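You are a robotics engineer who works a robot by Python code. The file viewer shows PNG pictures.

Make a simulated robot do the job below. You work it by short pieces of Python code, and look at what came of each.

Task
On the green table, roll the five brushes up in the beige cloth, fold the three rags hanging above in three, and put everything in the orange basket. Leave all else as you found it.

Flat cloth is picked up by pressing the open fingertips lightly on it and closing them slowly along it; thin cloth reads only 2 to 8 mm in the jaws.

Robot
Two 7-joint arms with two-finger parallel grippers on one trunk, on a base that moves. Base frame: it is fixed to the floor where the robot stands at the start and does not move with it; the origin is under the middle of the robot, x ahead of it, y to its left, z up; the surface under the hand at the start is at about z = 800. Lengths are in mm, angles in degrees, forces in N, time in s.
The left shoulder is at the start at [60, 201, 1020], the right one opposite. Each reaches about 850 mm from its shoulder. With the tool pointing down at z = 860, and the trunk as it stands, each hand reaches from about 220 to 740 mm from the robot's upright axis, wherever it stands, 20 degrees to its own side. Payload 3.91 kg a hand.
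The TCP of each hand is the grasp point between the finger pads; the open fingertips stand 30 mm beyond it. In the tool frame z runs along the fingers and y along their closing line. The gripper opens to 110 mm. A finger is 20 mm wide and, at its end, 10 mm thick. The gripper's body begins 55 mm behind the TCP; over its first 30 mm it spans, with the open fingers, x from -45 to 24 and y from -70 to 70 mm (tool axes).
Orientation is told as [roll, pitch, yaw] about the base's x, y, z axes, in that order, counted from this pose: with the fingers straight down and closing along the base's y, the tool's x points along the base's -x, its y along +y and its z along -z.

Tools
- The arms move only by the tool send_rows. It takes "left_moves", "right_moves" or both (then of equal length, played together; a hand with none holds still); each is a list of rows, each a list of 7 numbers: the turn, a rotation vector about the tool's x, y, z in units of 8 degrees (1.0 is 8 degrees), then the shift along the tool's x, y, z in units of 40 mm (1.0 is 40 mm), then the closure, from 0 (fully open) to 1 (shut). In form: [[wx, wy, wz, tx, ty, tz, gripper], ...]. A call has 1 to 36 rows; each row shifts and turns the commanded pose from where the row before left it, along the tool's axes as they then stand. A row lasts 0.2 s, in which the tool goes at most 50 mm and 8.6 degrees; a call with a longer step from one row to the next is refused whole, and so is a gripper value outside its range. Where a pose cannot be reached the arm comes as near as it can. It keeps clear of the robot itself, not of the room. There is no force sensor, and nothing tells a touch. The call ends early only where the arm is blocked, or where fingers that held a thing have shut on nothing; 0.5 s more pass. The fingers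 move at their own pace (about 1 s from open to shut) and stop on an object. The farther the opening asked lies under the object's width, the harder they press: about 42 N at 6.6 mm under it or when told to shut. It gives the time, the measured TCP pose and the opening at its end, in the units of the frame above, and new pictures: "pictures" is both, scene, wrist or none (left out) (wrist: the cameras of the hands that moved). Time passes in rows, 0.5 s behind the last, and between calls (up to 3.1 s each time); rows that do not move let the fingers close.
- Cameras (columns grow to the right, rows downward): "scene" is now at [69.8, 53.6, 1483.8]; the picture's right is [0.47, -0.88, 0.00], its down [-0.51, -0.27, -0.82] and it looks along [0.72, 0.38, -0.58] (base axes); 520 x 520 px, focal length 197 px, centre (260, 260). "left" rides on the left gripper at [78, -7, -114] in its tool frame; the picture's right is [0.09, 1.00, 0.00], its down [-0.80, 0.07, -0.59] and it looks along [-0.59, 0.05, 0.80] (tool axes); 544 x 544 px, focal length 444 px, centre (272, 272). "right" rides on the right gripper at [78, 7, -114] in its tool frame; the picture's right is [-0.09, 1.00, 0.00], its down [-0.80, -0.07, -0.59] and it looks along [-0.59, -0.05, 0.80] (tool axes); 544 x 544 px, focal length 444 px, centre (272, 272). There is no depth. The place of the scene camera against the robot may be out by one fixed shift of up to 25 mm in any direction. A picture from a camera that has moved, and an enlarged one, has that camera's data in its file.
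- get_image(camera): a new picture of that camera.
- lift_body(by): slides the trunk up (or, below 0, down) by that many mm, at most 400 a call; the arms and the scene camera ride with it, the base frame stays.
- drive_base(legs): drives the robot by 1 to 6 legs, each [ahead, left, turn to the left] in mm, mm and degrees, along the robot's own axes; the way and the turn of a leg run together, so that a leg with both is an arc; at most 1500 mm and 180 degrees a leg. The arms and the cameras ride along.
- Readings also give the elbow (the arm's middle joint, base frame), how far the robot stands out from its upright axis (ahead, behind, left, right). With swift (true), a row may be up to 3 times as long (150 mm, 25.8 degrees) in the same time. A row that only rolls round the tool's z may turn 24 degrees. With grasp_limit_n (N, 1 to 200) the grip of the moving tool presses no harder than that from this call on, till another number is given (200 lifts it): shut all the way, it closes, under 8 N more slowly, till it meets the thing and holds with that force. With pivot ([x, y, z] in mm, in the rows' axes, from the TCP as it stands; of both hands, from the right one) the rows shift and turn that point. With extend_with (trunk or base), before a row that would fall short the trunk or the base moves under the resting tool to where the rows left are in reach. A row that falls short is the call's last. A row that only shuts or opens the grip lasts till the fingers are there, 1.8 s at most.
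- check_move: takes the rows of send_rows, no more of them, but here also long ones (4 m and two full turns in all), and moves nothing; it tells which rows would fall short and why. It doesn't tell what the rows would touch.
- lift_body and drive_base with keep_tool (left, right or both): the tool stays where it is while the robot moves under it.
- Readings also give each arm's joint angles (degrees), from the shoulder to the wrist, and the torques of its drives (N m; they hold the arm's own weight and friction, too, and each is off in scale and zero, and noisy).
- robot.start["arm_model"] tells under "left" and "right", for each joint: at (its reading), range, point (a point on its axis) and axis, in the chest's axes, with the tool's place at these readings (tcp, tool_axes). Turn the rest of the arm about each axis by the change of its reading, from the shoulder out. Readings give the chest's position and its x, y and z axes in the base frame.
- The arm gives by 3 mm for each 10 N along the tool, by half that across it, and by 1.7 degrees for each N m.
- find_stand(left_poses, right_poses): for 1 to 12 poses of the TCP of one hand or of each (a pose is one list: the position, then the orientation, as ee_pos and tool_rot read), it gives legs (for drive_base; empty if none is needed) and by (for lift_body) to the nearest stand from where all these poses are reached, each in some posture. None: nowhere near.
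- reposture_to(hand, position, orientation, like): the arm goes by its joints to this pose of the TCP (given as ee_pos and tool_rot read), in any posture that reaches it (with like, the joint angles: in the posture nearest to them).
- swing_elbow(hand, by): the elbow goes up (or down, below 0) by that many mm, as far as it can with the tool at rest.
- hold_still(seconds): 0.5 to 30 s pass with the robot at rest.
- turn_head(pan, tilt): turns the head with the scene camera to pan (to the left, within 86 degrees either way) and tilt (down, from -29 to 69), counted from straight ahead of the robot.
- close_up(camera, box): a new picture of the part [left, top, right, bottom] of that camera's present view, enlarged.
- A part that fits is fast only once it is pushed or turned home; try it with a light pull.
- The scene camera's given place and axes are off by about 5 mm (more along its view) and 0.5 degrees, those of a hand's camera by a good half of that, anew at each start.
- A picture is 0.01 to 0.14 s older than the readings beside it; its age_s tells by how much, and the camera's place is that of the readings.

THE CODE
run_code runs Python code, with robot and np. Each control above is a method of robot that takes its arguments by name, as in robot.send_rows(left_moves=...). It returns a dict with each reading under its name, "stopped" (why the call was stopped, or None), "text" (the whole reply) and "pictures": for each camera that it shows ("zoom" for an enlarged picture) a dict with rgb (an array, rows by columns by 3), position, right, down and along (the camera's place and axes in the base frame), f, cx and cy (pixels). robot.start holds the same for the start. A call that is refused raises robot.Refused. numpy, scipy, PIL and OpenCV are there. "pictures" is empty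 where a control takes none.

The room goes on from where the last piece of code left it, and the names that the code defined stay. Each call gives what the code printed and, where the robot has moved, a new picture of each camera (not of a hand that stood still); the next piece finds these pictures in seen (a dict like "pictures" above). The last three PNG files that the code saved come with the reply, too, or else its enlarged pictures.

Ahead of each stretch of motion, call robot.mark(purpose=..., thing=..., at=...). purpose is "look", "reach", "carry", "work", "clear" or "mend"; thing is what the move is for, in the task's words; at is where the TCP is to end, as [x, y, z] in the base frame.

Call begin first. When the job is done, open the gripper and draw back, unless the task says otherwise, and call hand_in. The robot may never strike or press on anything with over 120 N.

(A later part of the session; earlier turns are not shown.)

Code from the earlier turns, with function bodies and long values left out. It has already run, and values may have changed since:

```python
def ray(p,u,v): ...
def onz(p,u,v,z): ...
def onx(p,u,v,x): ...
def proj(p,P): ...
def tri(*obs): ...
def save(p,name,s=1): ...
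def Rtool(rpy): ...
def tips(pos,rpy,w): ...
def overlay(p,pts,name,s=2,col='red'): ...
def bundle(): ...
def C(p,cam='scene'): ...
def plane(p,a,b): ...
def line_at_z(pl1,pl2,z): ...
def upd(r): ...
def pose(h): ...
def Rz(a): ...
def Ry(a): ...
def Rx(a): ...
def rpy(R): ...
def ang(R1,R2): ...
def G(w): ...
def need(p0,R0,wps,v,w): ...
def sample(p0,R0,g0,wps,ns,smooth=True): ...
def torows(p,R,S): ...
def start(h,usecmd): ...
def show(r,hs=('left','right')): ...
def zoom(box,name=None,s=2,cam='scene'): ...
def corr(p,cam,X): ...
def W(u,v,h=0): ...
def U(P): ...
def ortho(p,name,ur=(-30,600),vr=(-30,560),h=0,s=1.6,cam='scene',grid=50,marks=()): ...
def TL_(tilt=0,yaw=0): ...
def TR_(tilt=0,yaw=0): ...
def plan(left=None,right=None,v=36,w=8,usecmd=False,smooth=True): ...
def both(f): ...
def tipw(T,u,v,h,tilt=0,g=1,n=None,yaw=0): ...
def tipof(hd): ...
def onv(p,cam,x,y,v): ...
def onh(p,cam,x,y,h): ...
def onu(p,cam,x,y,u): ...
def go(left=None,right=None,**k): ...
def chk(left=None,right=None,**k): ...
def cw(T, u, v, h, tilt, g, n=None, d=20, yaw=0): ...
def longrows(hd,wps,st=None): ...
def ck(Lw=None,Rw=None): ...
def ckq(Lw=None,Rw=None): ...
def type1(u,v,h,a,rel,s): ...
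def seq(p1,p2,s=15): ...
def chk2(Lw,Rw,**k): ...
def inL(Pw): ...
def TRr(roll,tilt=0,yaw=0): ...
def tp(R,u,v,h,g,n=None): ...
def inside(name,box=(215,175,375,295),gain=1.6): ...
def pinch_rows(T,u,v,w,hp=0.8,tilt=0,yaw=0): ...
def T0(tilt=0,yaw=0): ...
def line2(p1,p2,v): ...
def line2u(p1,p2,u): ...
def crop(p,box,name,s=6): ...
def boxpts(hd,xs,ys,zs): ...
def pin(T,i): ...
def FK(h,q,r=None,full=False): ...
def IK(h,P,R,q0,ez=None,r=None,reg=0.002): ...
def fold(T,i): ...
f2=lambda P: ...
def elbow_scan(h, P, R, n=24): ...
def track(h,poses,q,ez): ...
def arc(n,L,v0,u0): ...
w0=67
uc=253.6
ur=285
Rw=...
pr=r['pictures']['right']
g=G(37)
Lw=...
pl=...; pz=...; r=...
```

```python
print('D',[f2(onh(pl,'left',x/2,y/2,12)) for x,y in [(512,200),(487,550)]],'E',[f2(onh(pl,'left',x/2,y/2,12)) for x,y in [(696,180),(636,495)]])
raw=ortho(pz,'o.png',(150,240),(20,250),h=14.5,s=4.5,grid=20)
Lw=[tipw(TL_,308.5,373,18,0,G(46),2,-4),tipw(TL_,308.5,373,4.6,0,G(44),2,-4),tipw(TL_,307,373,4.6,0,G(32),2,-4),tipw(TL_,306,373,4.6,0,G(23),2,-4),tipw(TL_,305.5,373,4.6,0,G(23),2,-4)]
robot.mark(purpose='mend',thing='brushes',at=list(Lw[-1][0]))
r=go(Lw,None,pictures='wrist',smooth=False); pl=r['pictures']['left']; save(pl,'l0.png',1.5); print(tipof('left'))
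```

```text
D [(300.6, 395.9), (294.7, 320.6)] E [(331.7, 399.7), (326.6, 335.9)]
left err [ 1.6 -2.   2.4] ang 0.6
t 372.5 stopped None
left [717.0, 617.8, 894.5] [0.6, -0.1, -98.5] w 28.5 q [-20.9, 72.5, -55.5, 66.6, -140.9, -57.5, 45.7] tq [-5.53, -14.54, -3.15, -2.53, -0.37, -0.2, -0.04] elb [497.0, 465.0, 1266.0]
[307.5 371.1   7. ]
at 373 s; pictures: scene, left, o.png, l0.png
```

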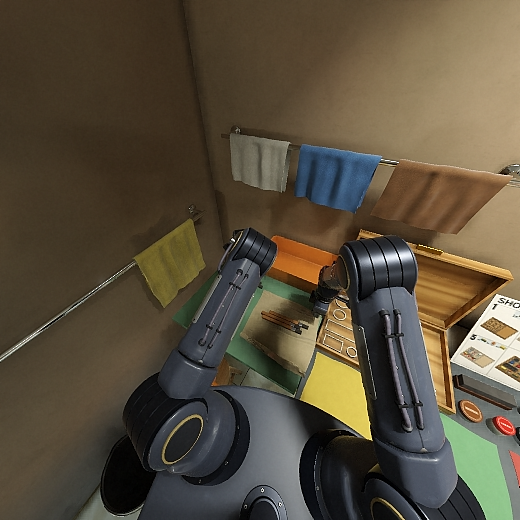

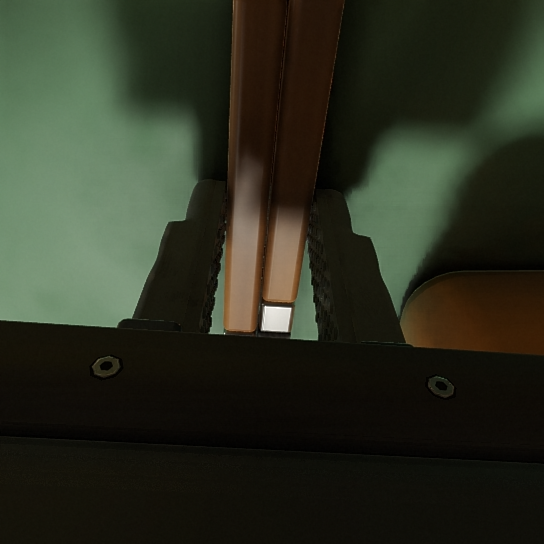

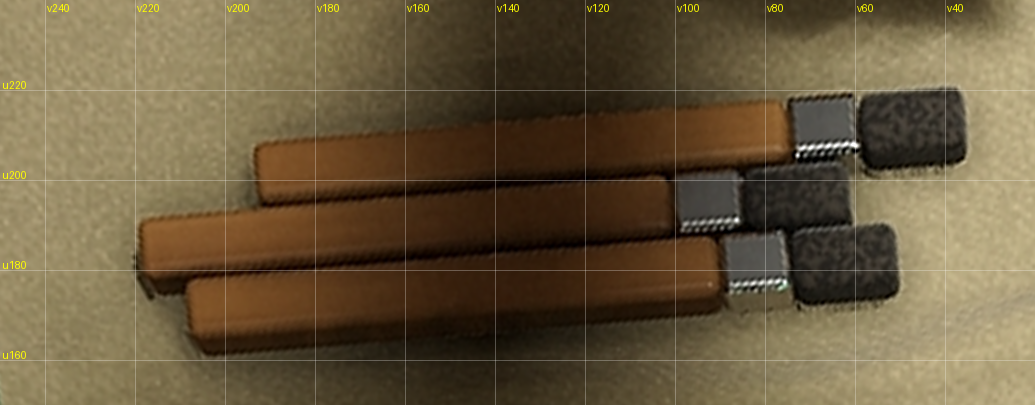

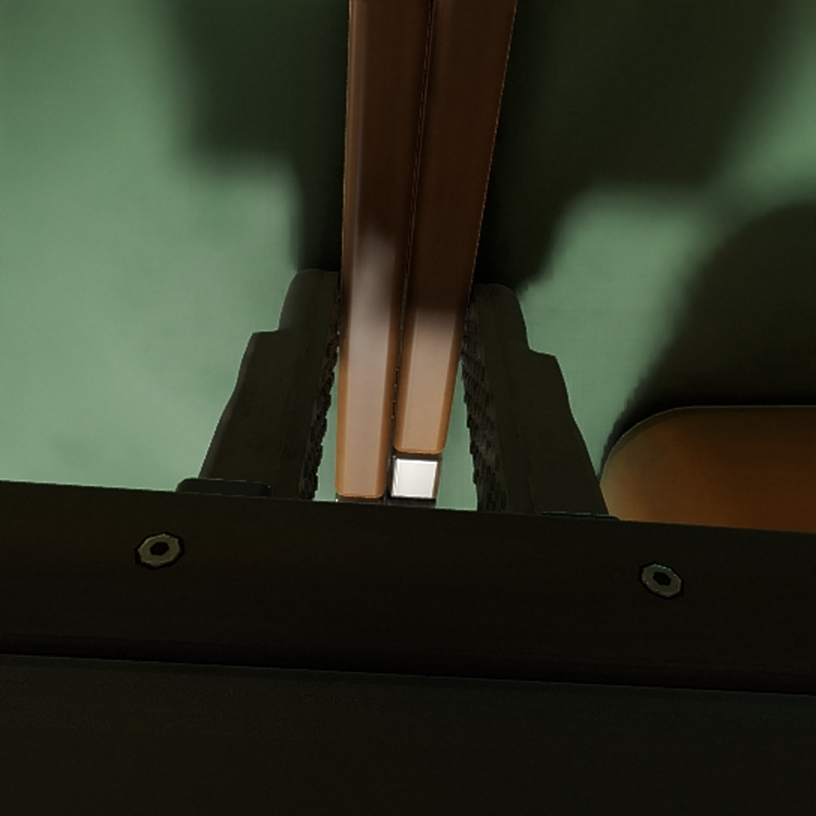

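```python
g=G(23)
Lw=[tipw(TL_,303,370,16,0,g,2,-4),tipw(TL_,265,300,32,0,g,3,0),tipw(TL_,200,160,33,0,g,4,4),tipw(TL_,192.3,134,29,0,g,2,5),tipw(TL_,192.3,134,21.6,0,g,2,5)]
Lw2=[tipw(TL_,192.3,134,21.6,0,G(37),1,5),tipw(TL_,192.3,134,42,0,G(37),2,5),tipw(TL_,262,228,44,0,G(24),4,5),tipw(TL_,276,246,16,0,G(22),2,5)]
if chk2(Lw+Lw2,None):
    robot.mark(purpose='mend',thing='brushes',at=list(Lw[-1][0]))
    r=go(Lw,None,pictures='wrist'); pl=r['pictures']['left']; save(pl,'l1.png',1.5); print(tipof('left'))
    if not r['stopped'] and 27<r['left_width']<30:
        robot.mark(purpose='reach',thing='beige cloth',at=list(Lw2[-1][0]))
        r=go(Lw2,None,pictures='wrist',smooth=False); pl=r['pictures']['left']; save(pl,'l0.png',2); print(tipof('left'))
    pz=zoom([230,275,335,380],'z.png',2)
```

```text
22 every row is in reach
left err [ 0.5 -2.6  0.4] ang 0.2
t 375.5 stopped None
left [583.9, 388.0, 909.5] [-0.1, 0.1, -89.5] w 28.5 q [-54.4, 63.1, -44.8, 102.9, -145.1, -38.8, 76.2] tq [-4.3, -13.55, -2.76, -3.21, -0.07, -0.11, -0.03] elb [393.0, 339.0, 1358.0]
[192.9 131.4  22. ]
left err [ 1.  -1.8  0.8] ang 0.2
t 378.0 stopped None
left [676.8, 493.8, 904.3] [0.1, 0.2, -89.5] w 23.5 q [-38.5, 69.7, -52.8, 83.1, -141.8, -50.4, 63.9] tq [-6.02, -15.73, -3.31, -4.04, 0.08, 0.04, -0.04] elb [458.0, 384.0, 1308.0]
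[277.1 244.4  16.8]
at 378 s; pictures: scene, left, l1.png, l0.png, z.png
```

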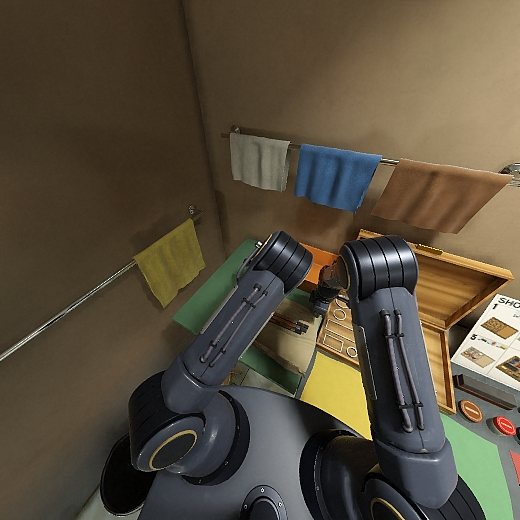

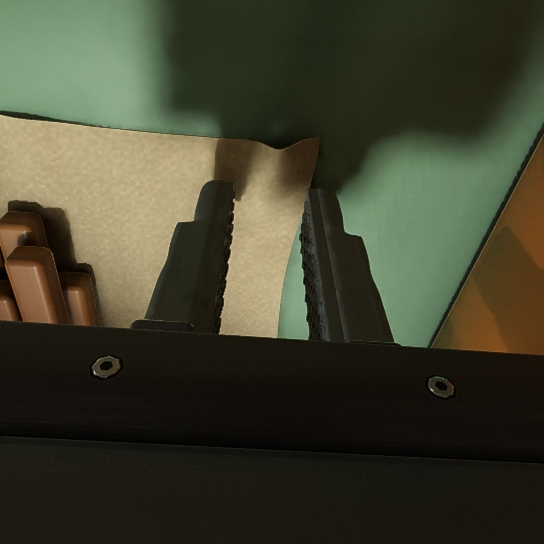

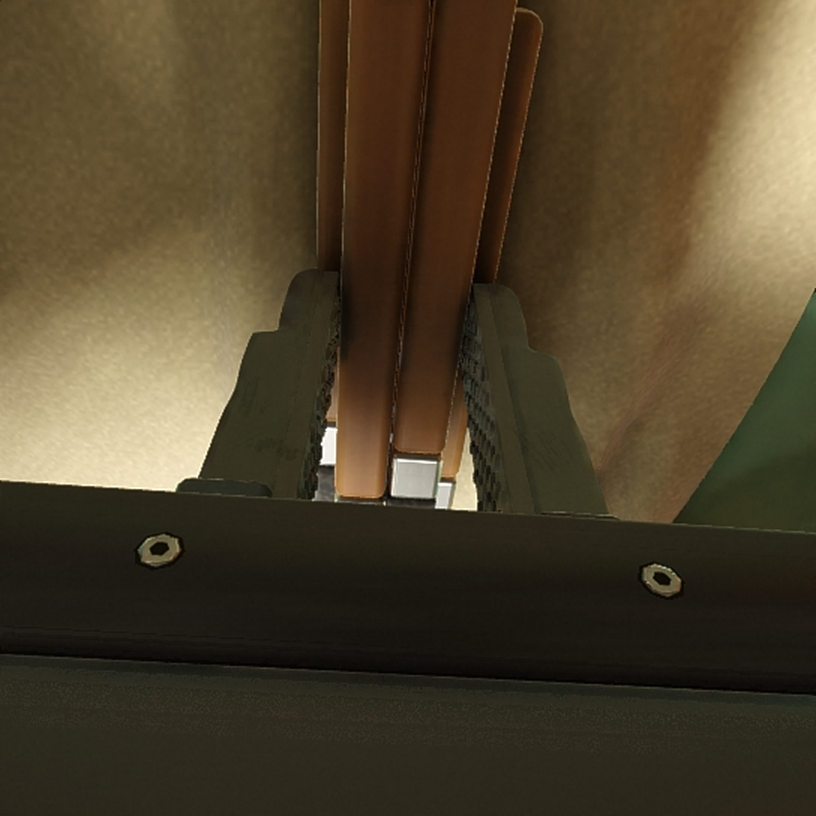

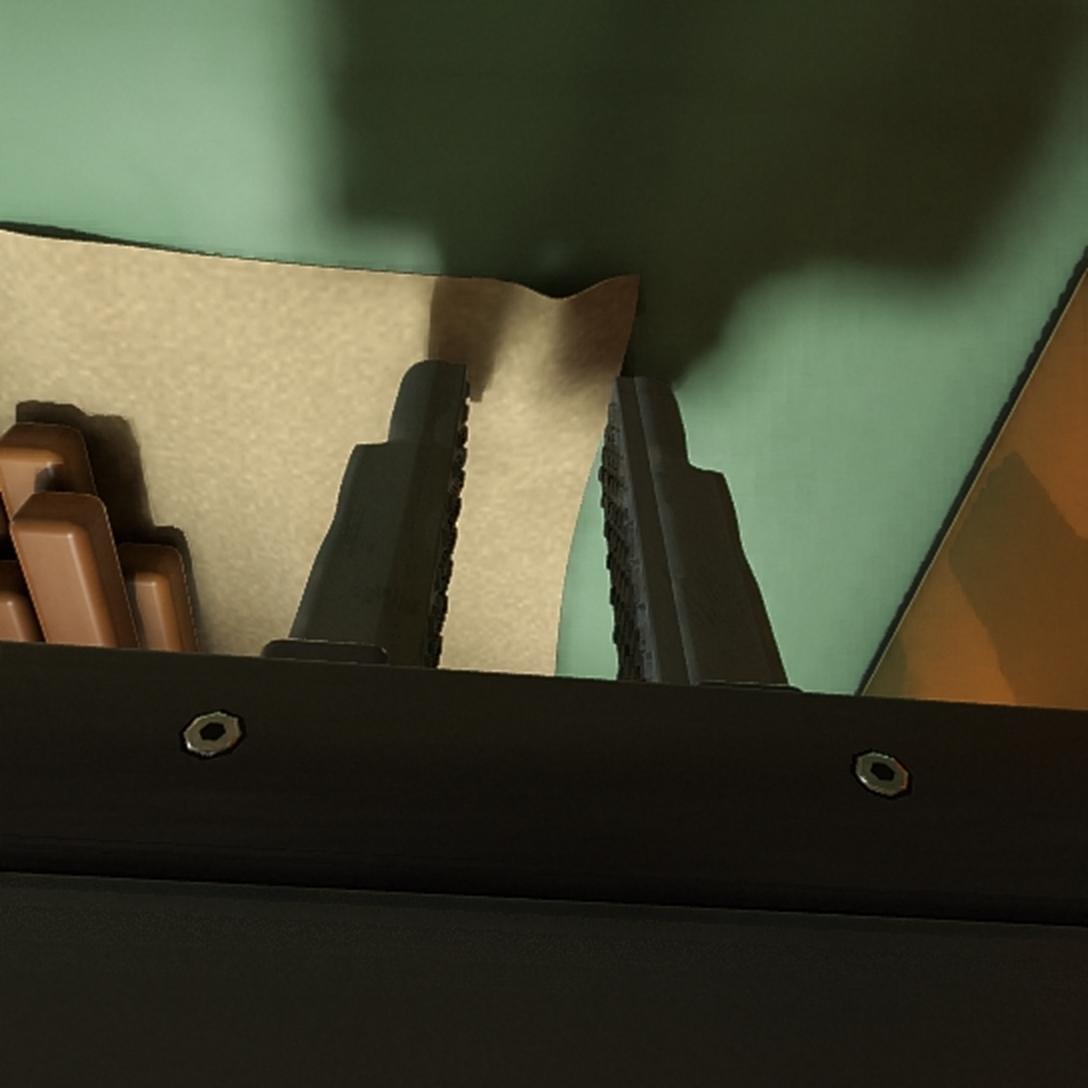

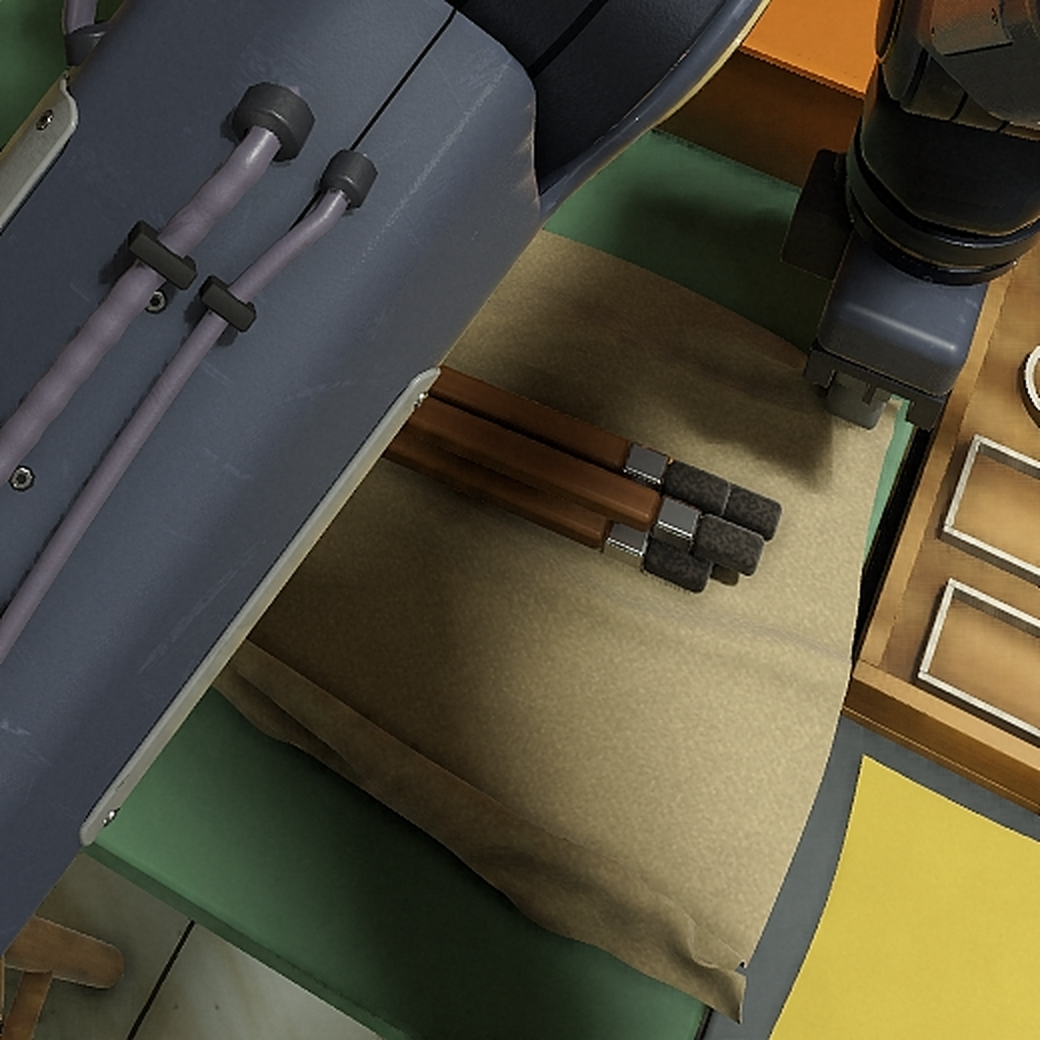

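```python
print([f2(onh(pl,'left',x/2,y/2,2.5)) for x,y in [(639,276),(625,355),(590,475),(556,670)]], 'C far',[f2(onh(pl,'left',x/2,y/2,13)) for x,y in [(180,555),(195,650)]])
Lw=[tipw(TL_,275,247,7,0,G(22),1,5),tipw(TL_,275,247,0.4,0,G(22),2,5),tipw(TL_,275,247,0.4,0,G(13),2,5),tipw(TL_,275,247,0.4,0,1,2,5)]
Rw=[tipw(TR_,ur,27.5,5,0,1,1,3),tipw(TR_,ur,27.5,8,0,1,2,3),tipw(TR_,ur+2,27.5,8,0,1,2,3),tipw(TR_,ur+6,27.5,8,0,1,2,3)]
robot.mark(purpose='reach',thing='beige cloth',at=list(Lw[-1][0]))
r=go(Lw,Rw,pictures='wrist',smooth=False,grasp_limit_n=20); pl=r['pictures']['left']; pr=r['pictures']['right']; save(pl,'l0.png',1.5); save(pr,'r0.png',1.5); print(tipof('left'),tipof('right'))
pz=zoom([255,295,320,360]); ortho(pz,'o.png',(150,250),(20,250),h=14.5,s=4.5,grid=20);
```

```text
[(291.3, 268.9), (292.2, 254.2), (291.3, 227.9), (294.5, 173.6)] C far [(213.2, 201.7), (214.8, 175.9)]
left err [ 1.5 -2.   3.4] ang 0.3
right err [-0.7 -1.5 -1.8] ang 0.7
t 380.3 stopped None
left [676.4, 494.6, 891.3] [0.3, 0.1, -89.5] w 1.8 q [-37.6, 70.8, -52.1, 83.2, -140.7, -48.8, 63.0] tq [-4.63, -12.67, -2.56, -2.09, -0.02, -0.07, -0.05] elb [463.0, 385.0, 1301.0]
right [672.6, 275.1, 893.7] [0.1, -0.6, 88.7] w 1.8 q [-36.3, 61.5, -36.2, 92.3, 20.1, 39.0, -79.1] tq [-5.17, -15.23, -1.52, -4.4, 0.0, -0.02, -0.02] elb [477.0, 237.0, 1342.0]
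[276.8 245.1   3.8] [290.4  26.3   6.2]
at 380 s; pictures: scene, right, left, l0.png, r0.png, o.png
```

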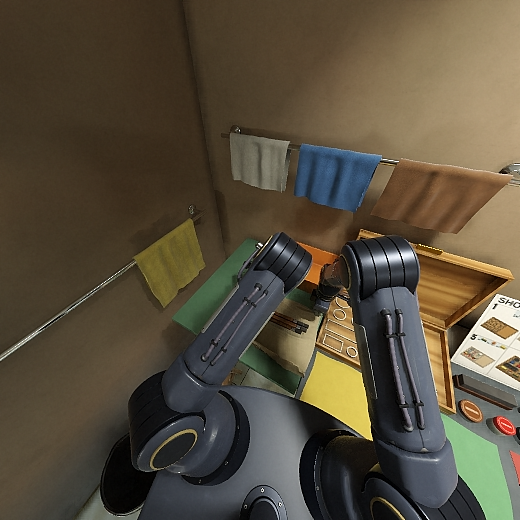

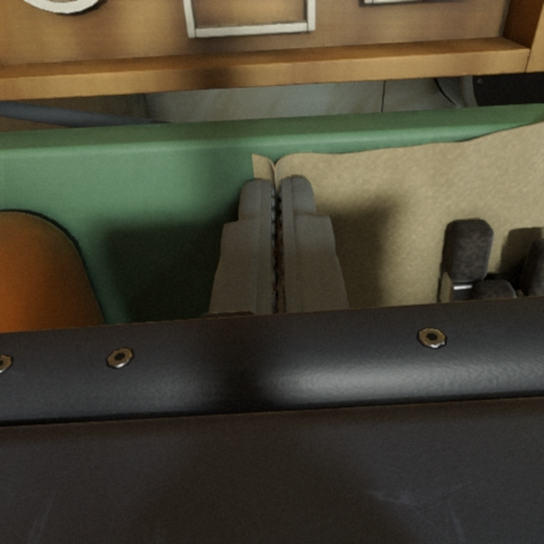

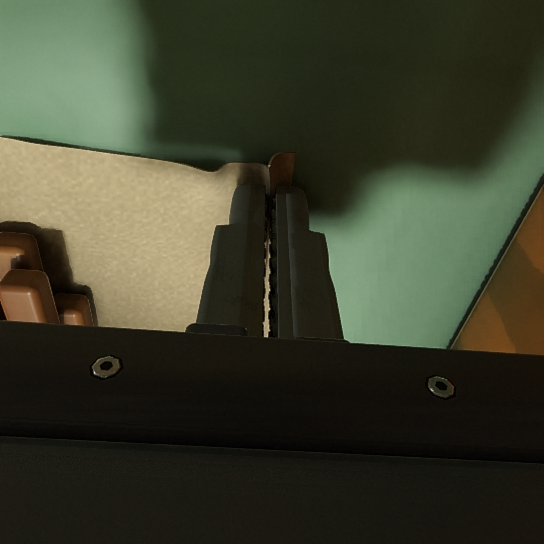

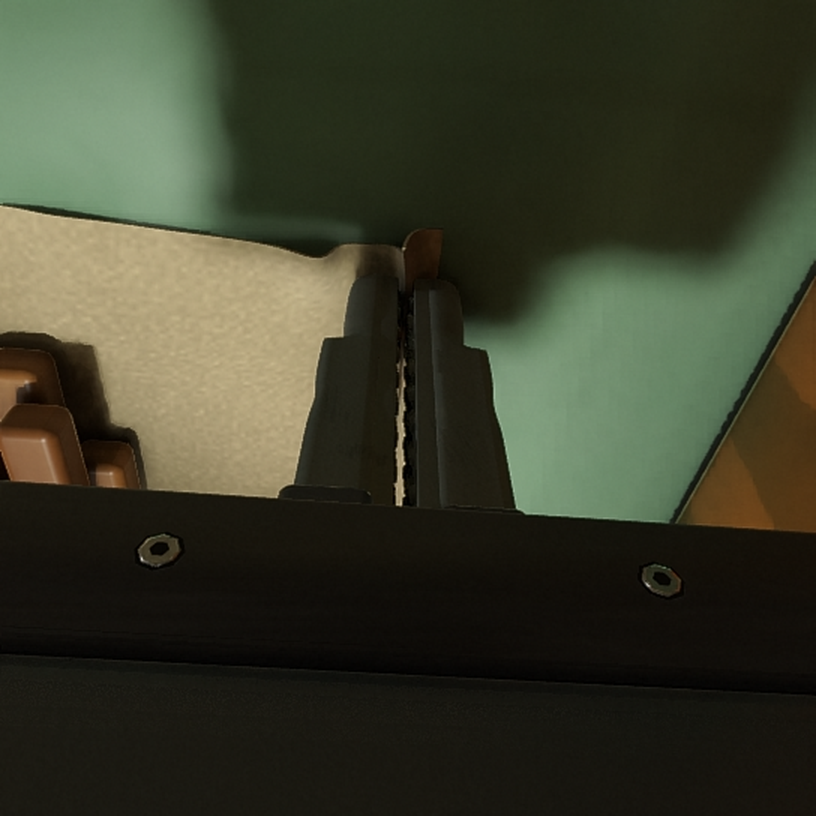

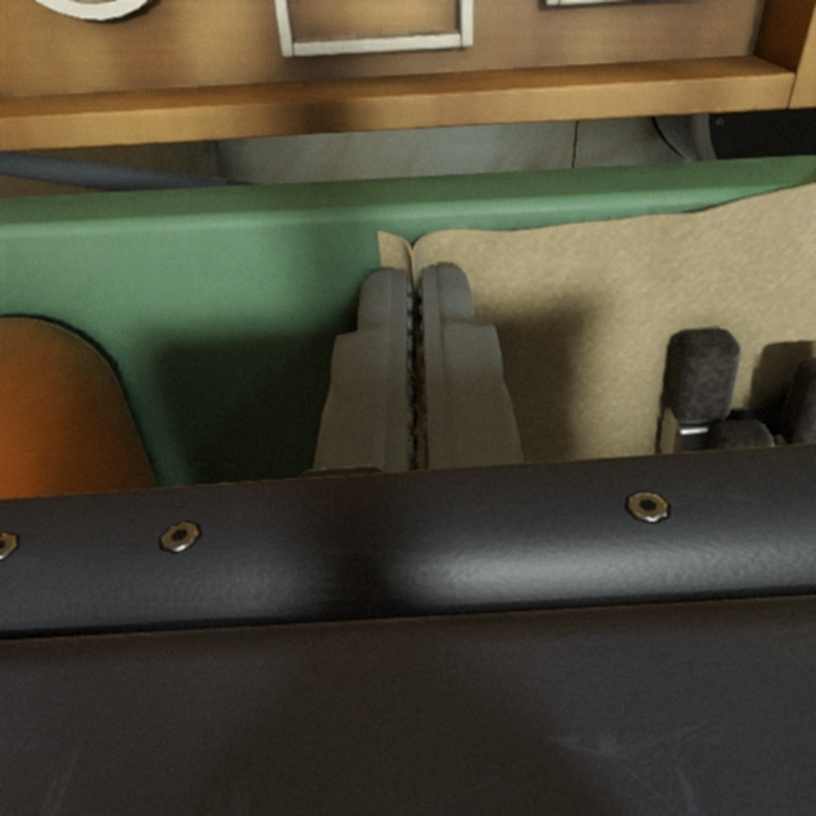

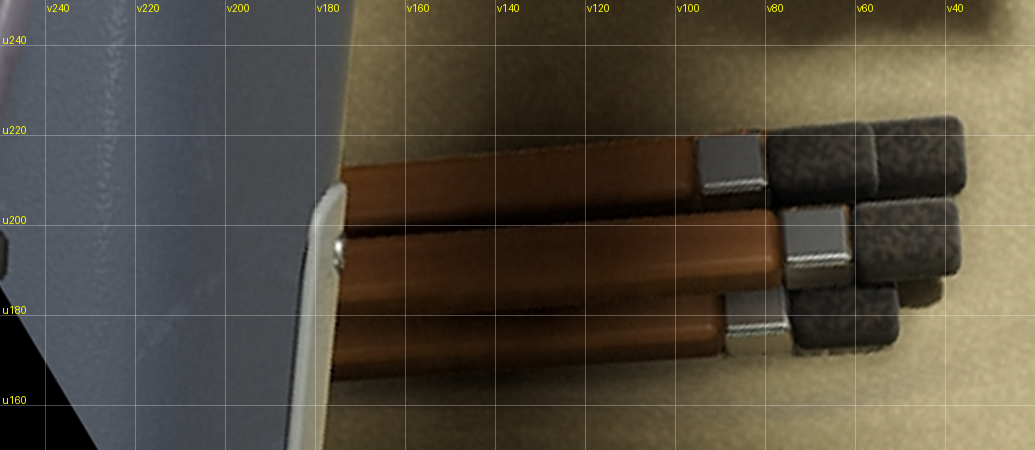

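```python
tl=[-6,-17,-29,-39,-46,-50]; nn=[2,3,3,3,2,2]
PL=[(273,20),(256,51),(224,69),(193,68),(170,55),(158,35)]; PR=[(286,20),(270,47),(240,64),(212,63),(192,52),(180.5,35)]
Lw=[tipw(TL_,u-0.8,247+0.08*(u-277),h-0.5,t,1,n,5) for (u,h),t,n in zip(PL,tl,nn)]; Rw=[tipw(TR_,u+1,27.5+0.08*(u-290),h+1.5,t,1,n,4) for (u,h),t,n in zip(PR,tl,nn)]
if chk2(Lw,Rw):
    robot.mark(purpose='work',thing='beige cloth',at=list(Lw[-1][0]))
    r=go(Lw,Rw,pictures='wrist'); pr=r['pictures']['right']; pl=r['pictures']['left']; save(pr,'r0.png',1.5); save(pl,'l0.png',1.5); print(tipof('left'),tipof('right'))
    pz=zoom([240,285,325,370],'z.png',2)
```

```text
15 every row is in reach
left err [ 2.5 -1.2  3.1] ang 0.5
right err [-0.9 -1.4 -1.2] ang 0.6
t 384.0 stopped None
left [536.3, 495.2, 914.4] [49.5, -0.1, -89.6] w 1.8 q [50.9, 70.8, 49.7, 142.8, -163.4, 71.8, 9.9] tq [-3.2, -11.38, 3.65, 1.79, -0.88, 0.08, 0.03] elb [336.0, 785.0, 1150.0]
right [539.5, 275.5, 912.1] [-50.0, -0.5, 89.7] w 2.1 q [-79.9, 75.6, -37.0, 137.0, 41.0, -32.2, -55.9] tq [-2.33, -11.88, -3.01, 0.02, 0.36, -0.68, -0.1] elb [268.0, 365.0, 1320.0]
[159.7 236.4  37.4] [180.7  17.6  35.3]
at 385 s; pictures: scene, right, left, r0.png, l0.png, z.png
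```

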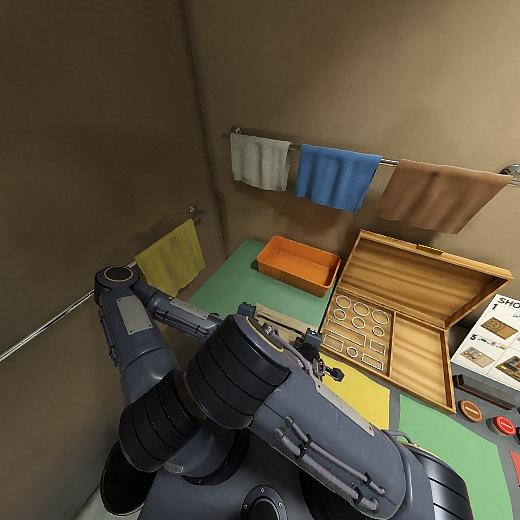

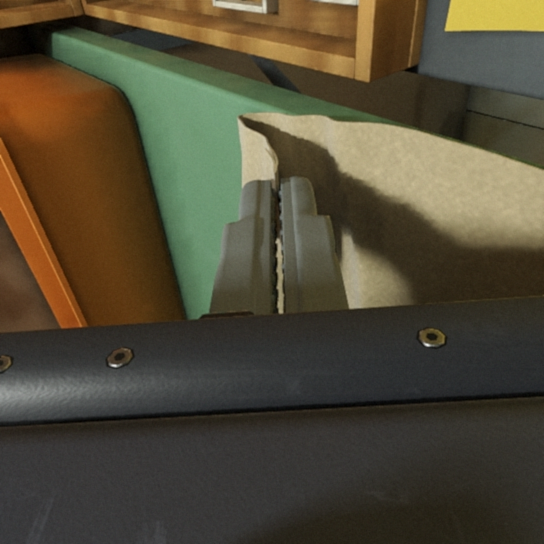

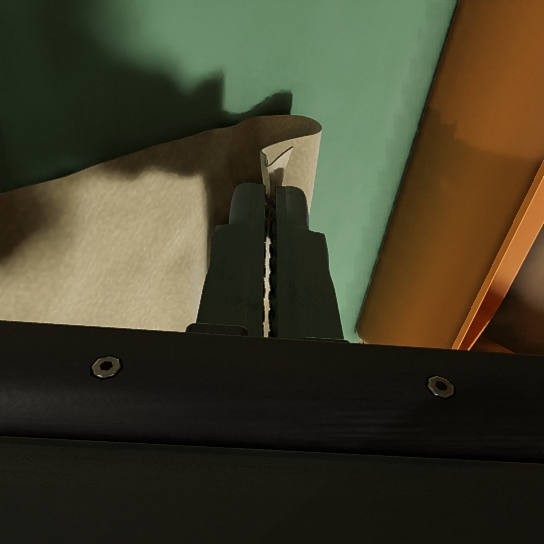

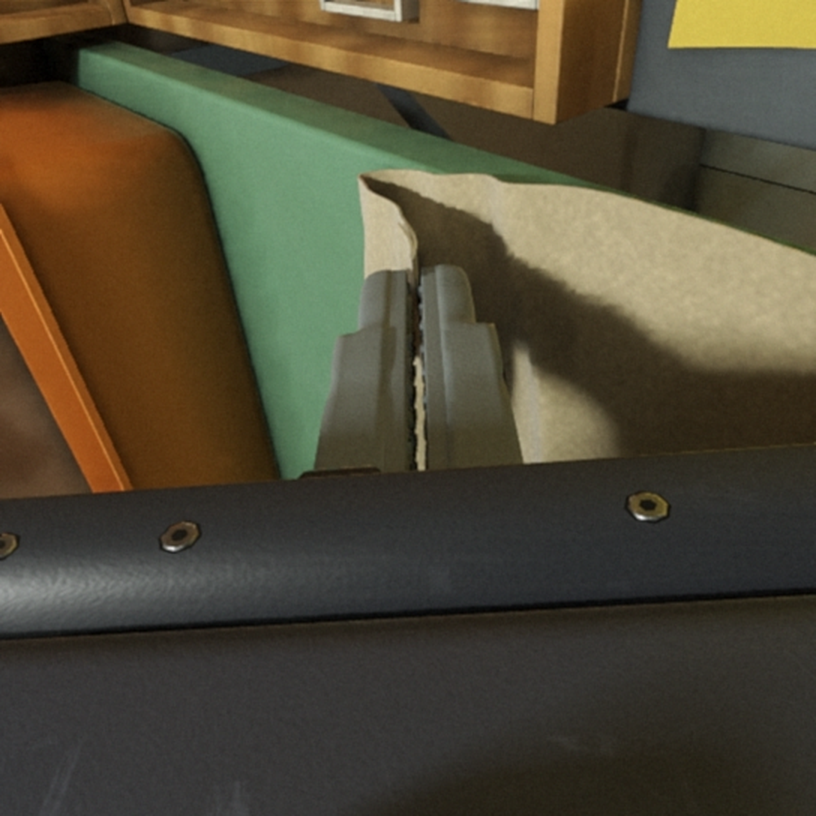

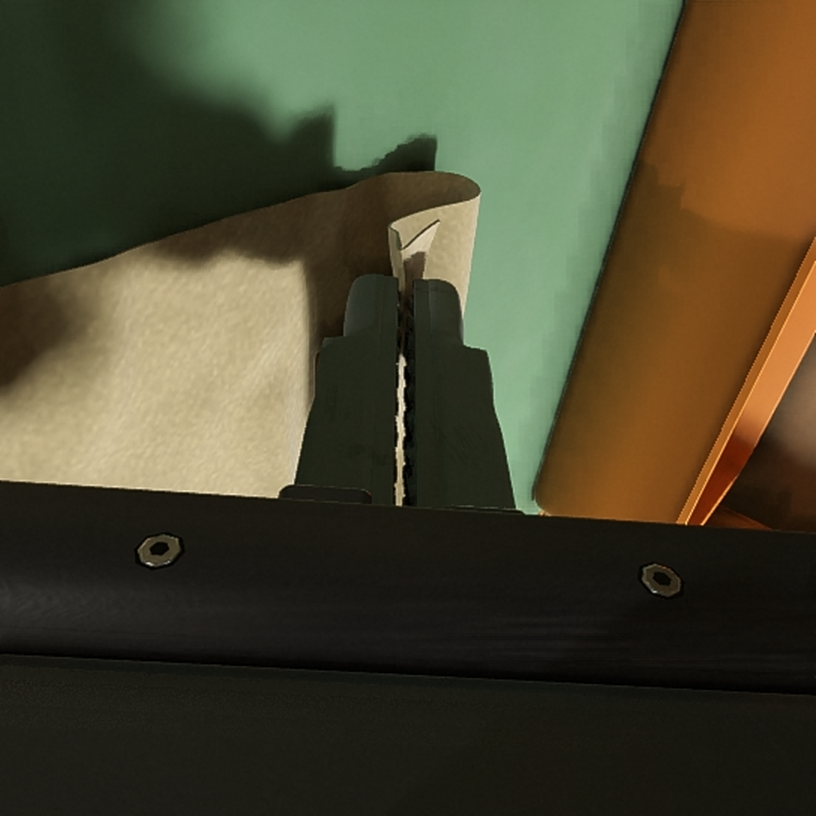

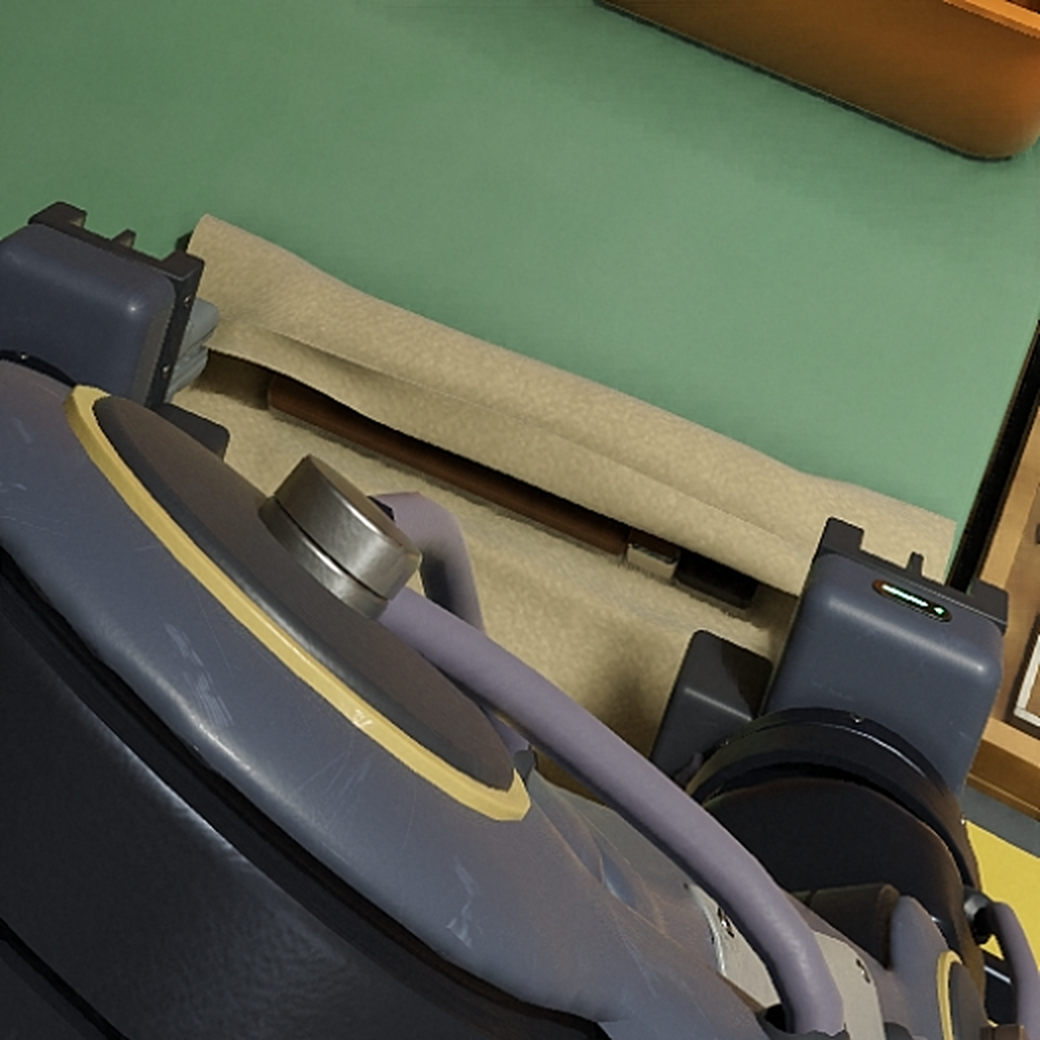

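```python
print('far silhouette',[f2(onh(pz,'scene',x/2,y/2,24)) for x,y in [(350,284),(550,360),(750,448)]],'near rod',[f2(onh(pz,'scene',x/2,y/2,3)) for x,y in [(270,408),(622,562)]])
Lw=[tipw(TL_,154,237.3,29,-49,1,1,5),tipw(TL_,154,237.3,29,-49,G(14),1,5),tipw(TL_,137,236,36,-45,G(16),2,5),tipw(TL_,105,233,46,-24,G(22),3,4),tipw(TL_,76,229,38,0,G(24),4,0)]
Rw=[tipw(TR_,178,18.5,31,-50,1,1,4),tipw(TR_,178,18.5,31,-50,G(14),1,4),tipw(TR_,160,17,38,-48,G(16),2,4),tipw(TR_,115,22,47,-25,G(22),3,3),tipw(TR_,72,28,39,0,G(24),4,0)]
if chk2(Lw,Rw):
    robot.mark(purpose='reach',thing='beige cloth',at=list(Lw[-1][0]))
    r=go(Lw,Rw,pictures='wrist'); pr=r['pictures']['right']; pl=r['pictures']['left']; save(pr,'r0.png',2); save(pl,'l0.png',2); print(tipof('left'),tipof('right'))
    pz=zoom([225,290,325,390],'z.png',2)
```

```text
far silhouette [(206.3, 201.0), (213.8, 133.8), (217.3, 68.2)] near rod [(165.4, 207.3), (174.5, 89.4)]
11 every row is in reach
left err [ 1.3 -0.9  3.4] ang 0.6
right err [-0.6 -1.8 -1.1] ang 0.6
t 389.0 stopped None
left [476.4, 493.8, 928.9] [-0.4, -0.4, -94.6] w 21.9 q [40.0, 52.9, 59.7, 127.4, -78.3, 65.6, -31.5] tq [-3.87, -11.41, 4.59, -1.06, -0.03, -0.02, 0.0] elb [348.0, 748.0, 1263.0]
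right [454.4, 292.8, 925.4] [0.0, -0.6, 85.5] w 23.0 q [-67.2, 50.1, -37.6, 129.2, 32.9, 23.5, -69.2] tq [-2.25, -9.49, -0.95, -2.53, 0.05, -0.08, -0.06] elb [333.0, 251.0, 1417.0]
[ 77.1 228.   41.4] [71.5 26.4 37.9]
at 389 s; pictures: scene, right, left, r0.png, l0.png, z.png
```

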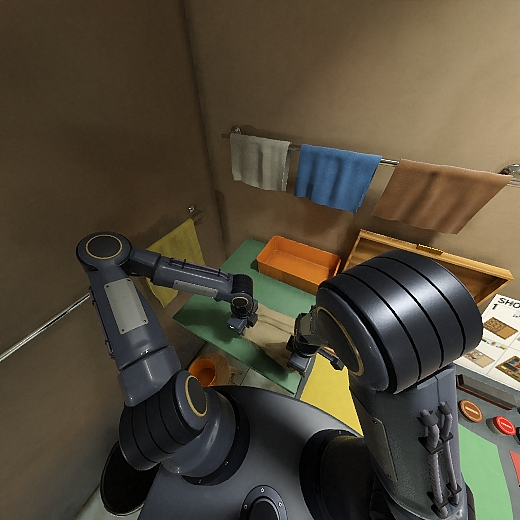

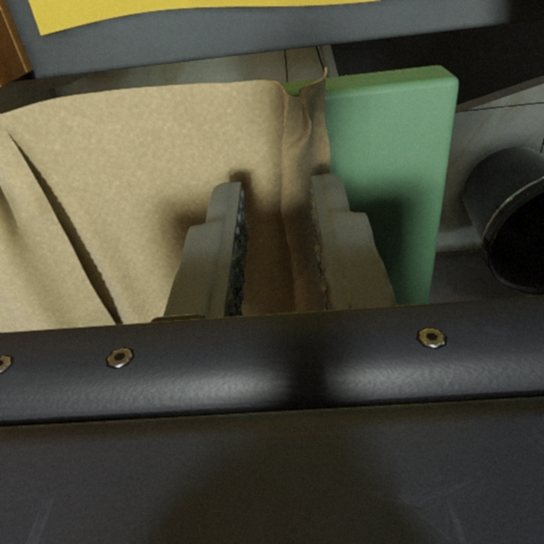

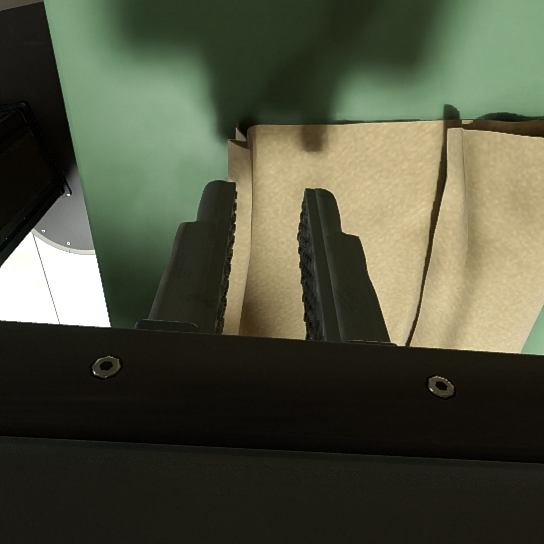

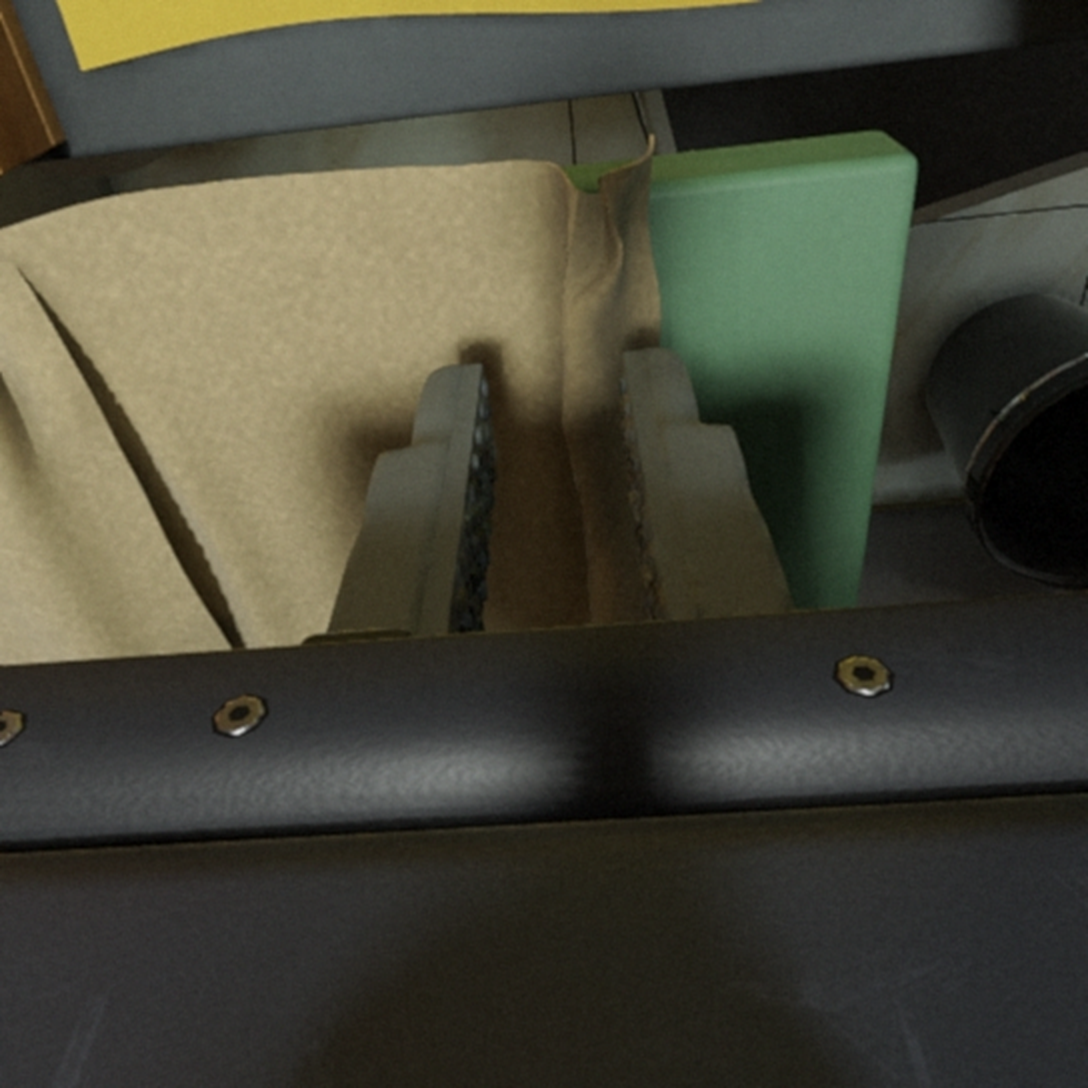

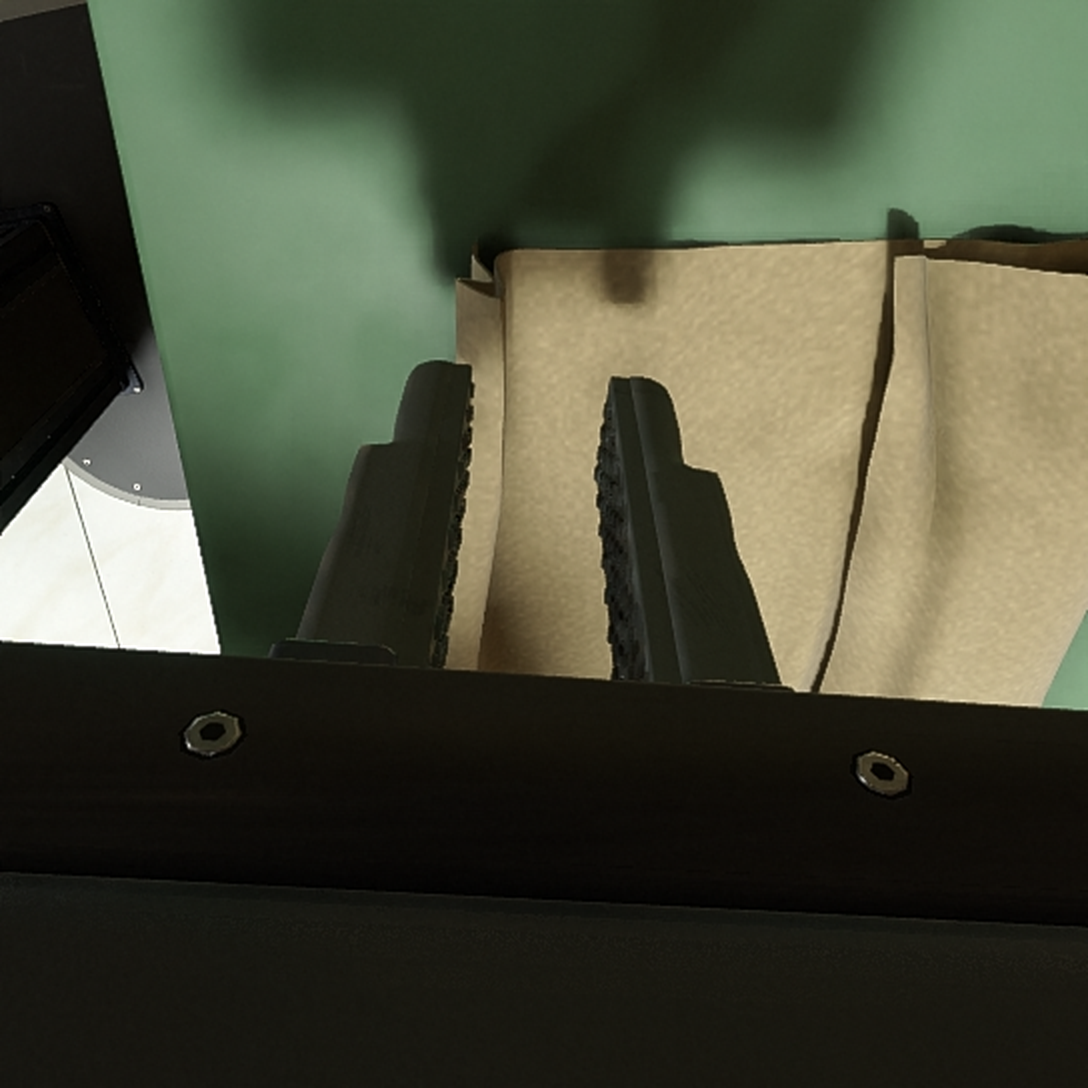

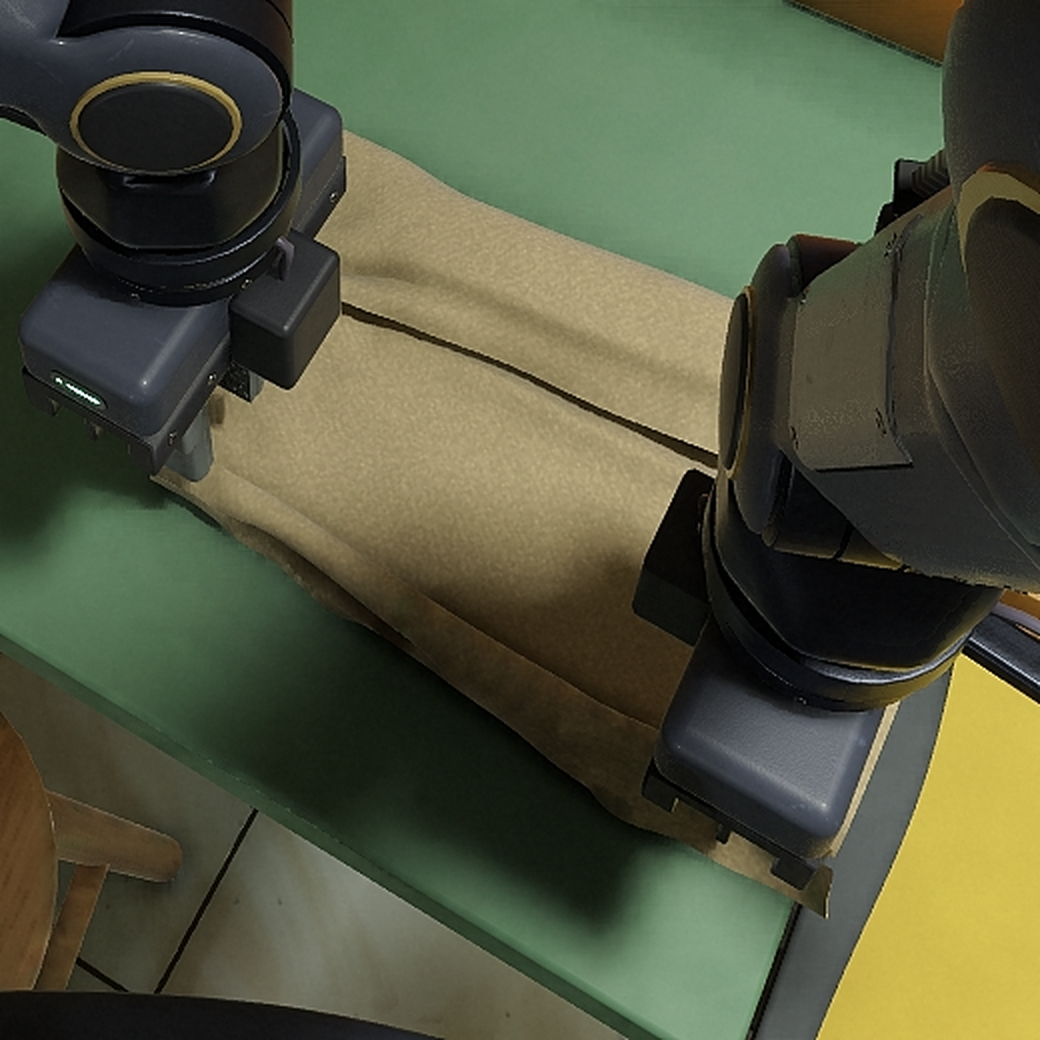

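```python
z=zoom([205,105,285,185],'z.png',1.5,cam='left')
z=zoom([255,55,355,185],'z2.png',1.5,cam='right')
z=zoom([235,328,295,378],'z3.png',2)
print('L',[(n,f2(onh(pl,'left',x/2,y/2,h))) for n,x,y,h in [('near',457,280,12),('near',457,350,12),('top',503,300,14),('top',503,450,14),('main corner',500,253,3),('c2',473,256,6),('flap',895,258,8),('flap',865,480,10),('flap',815,688,10),('side',800,240,2.5)]])
print('R',[(n,f2(onh(pr,'right',x/2,y/2,h))) for n,x,y,h in [('tab',652,136,6),('edge',651,210,4),('edge',660,310,4),('ridge far',568,250,6),('ridge far',563,420,6),('ridge far',588,600,8),('flap',20,268,5),('flap',130,460,8),('flap',235,640,10)]])
```

```text
L [('near', (60.8, 241.6)), ('near', (61.2, 227.2)), ('top', (69.8, 239.3)), ('top', (71.9, 206.1)), ('main corner', (68.4, 244.4)), ('c2', (63.3, 244.4)), ('flap', (144.2, 252.1)), ('flap', (152.9, 203.4)), ('flap', (159.7, 137.5)), ('side', (126.8, 252.2))]
R [('tab', (50.5, -10.1)), ('edge', (50.7, 3.7)), ('edge', (49.2, 24.1)), ('ridge far', (67.2, 9.3)), ('ridge far', (71.2, 46.9)), ('ridge far', (68.8, 98.1)), ('flap', (176.3, 3.1)), ('flap', (169.3, 46.8)), ('flap', (161.2, 101.4))]
at 389 s; pictures: z.png, z2.png, z3.png
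```

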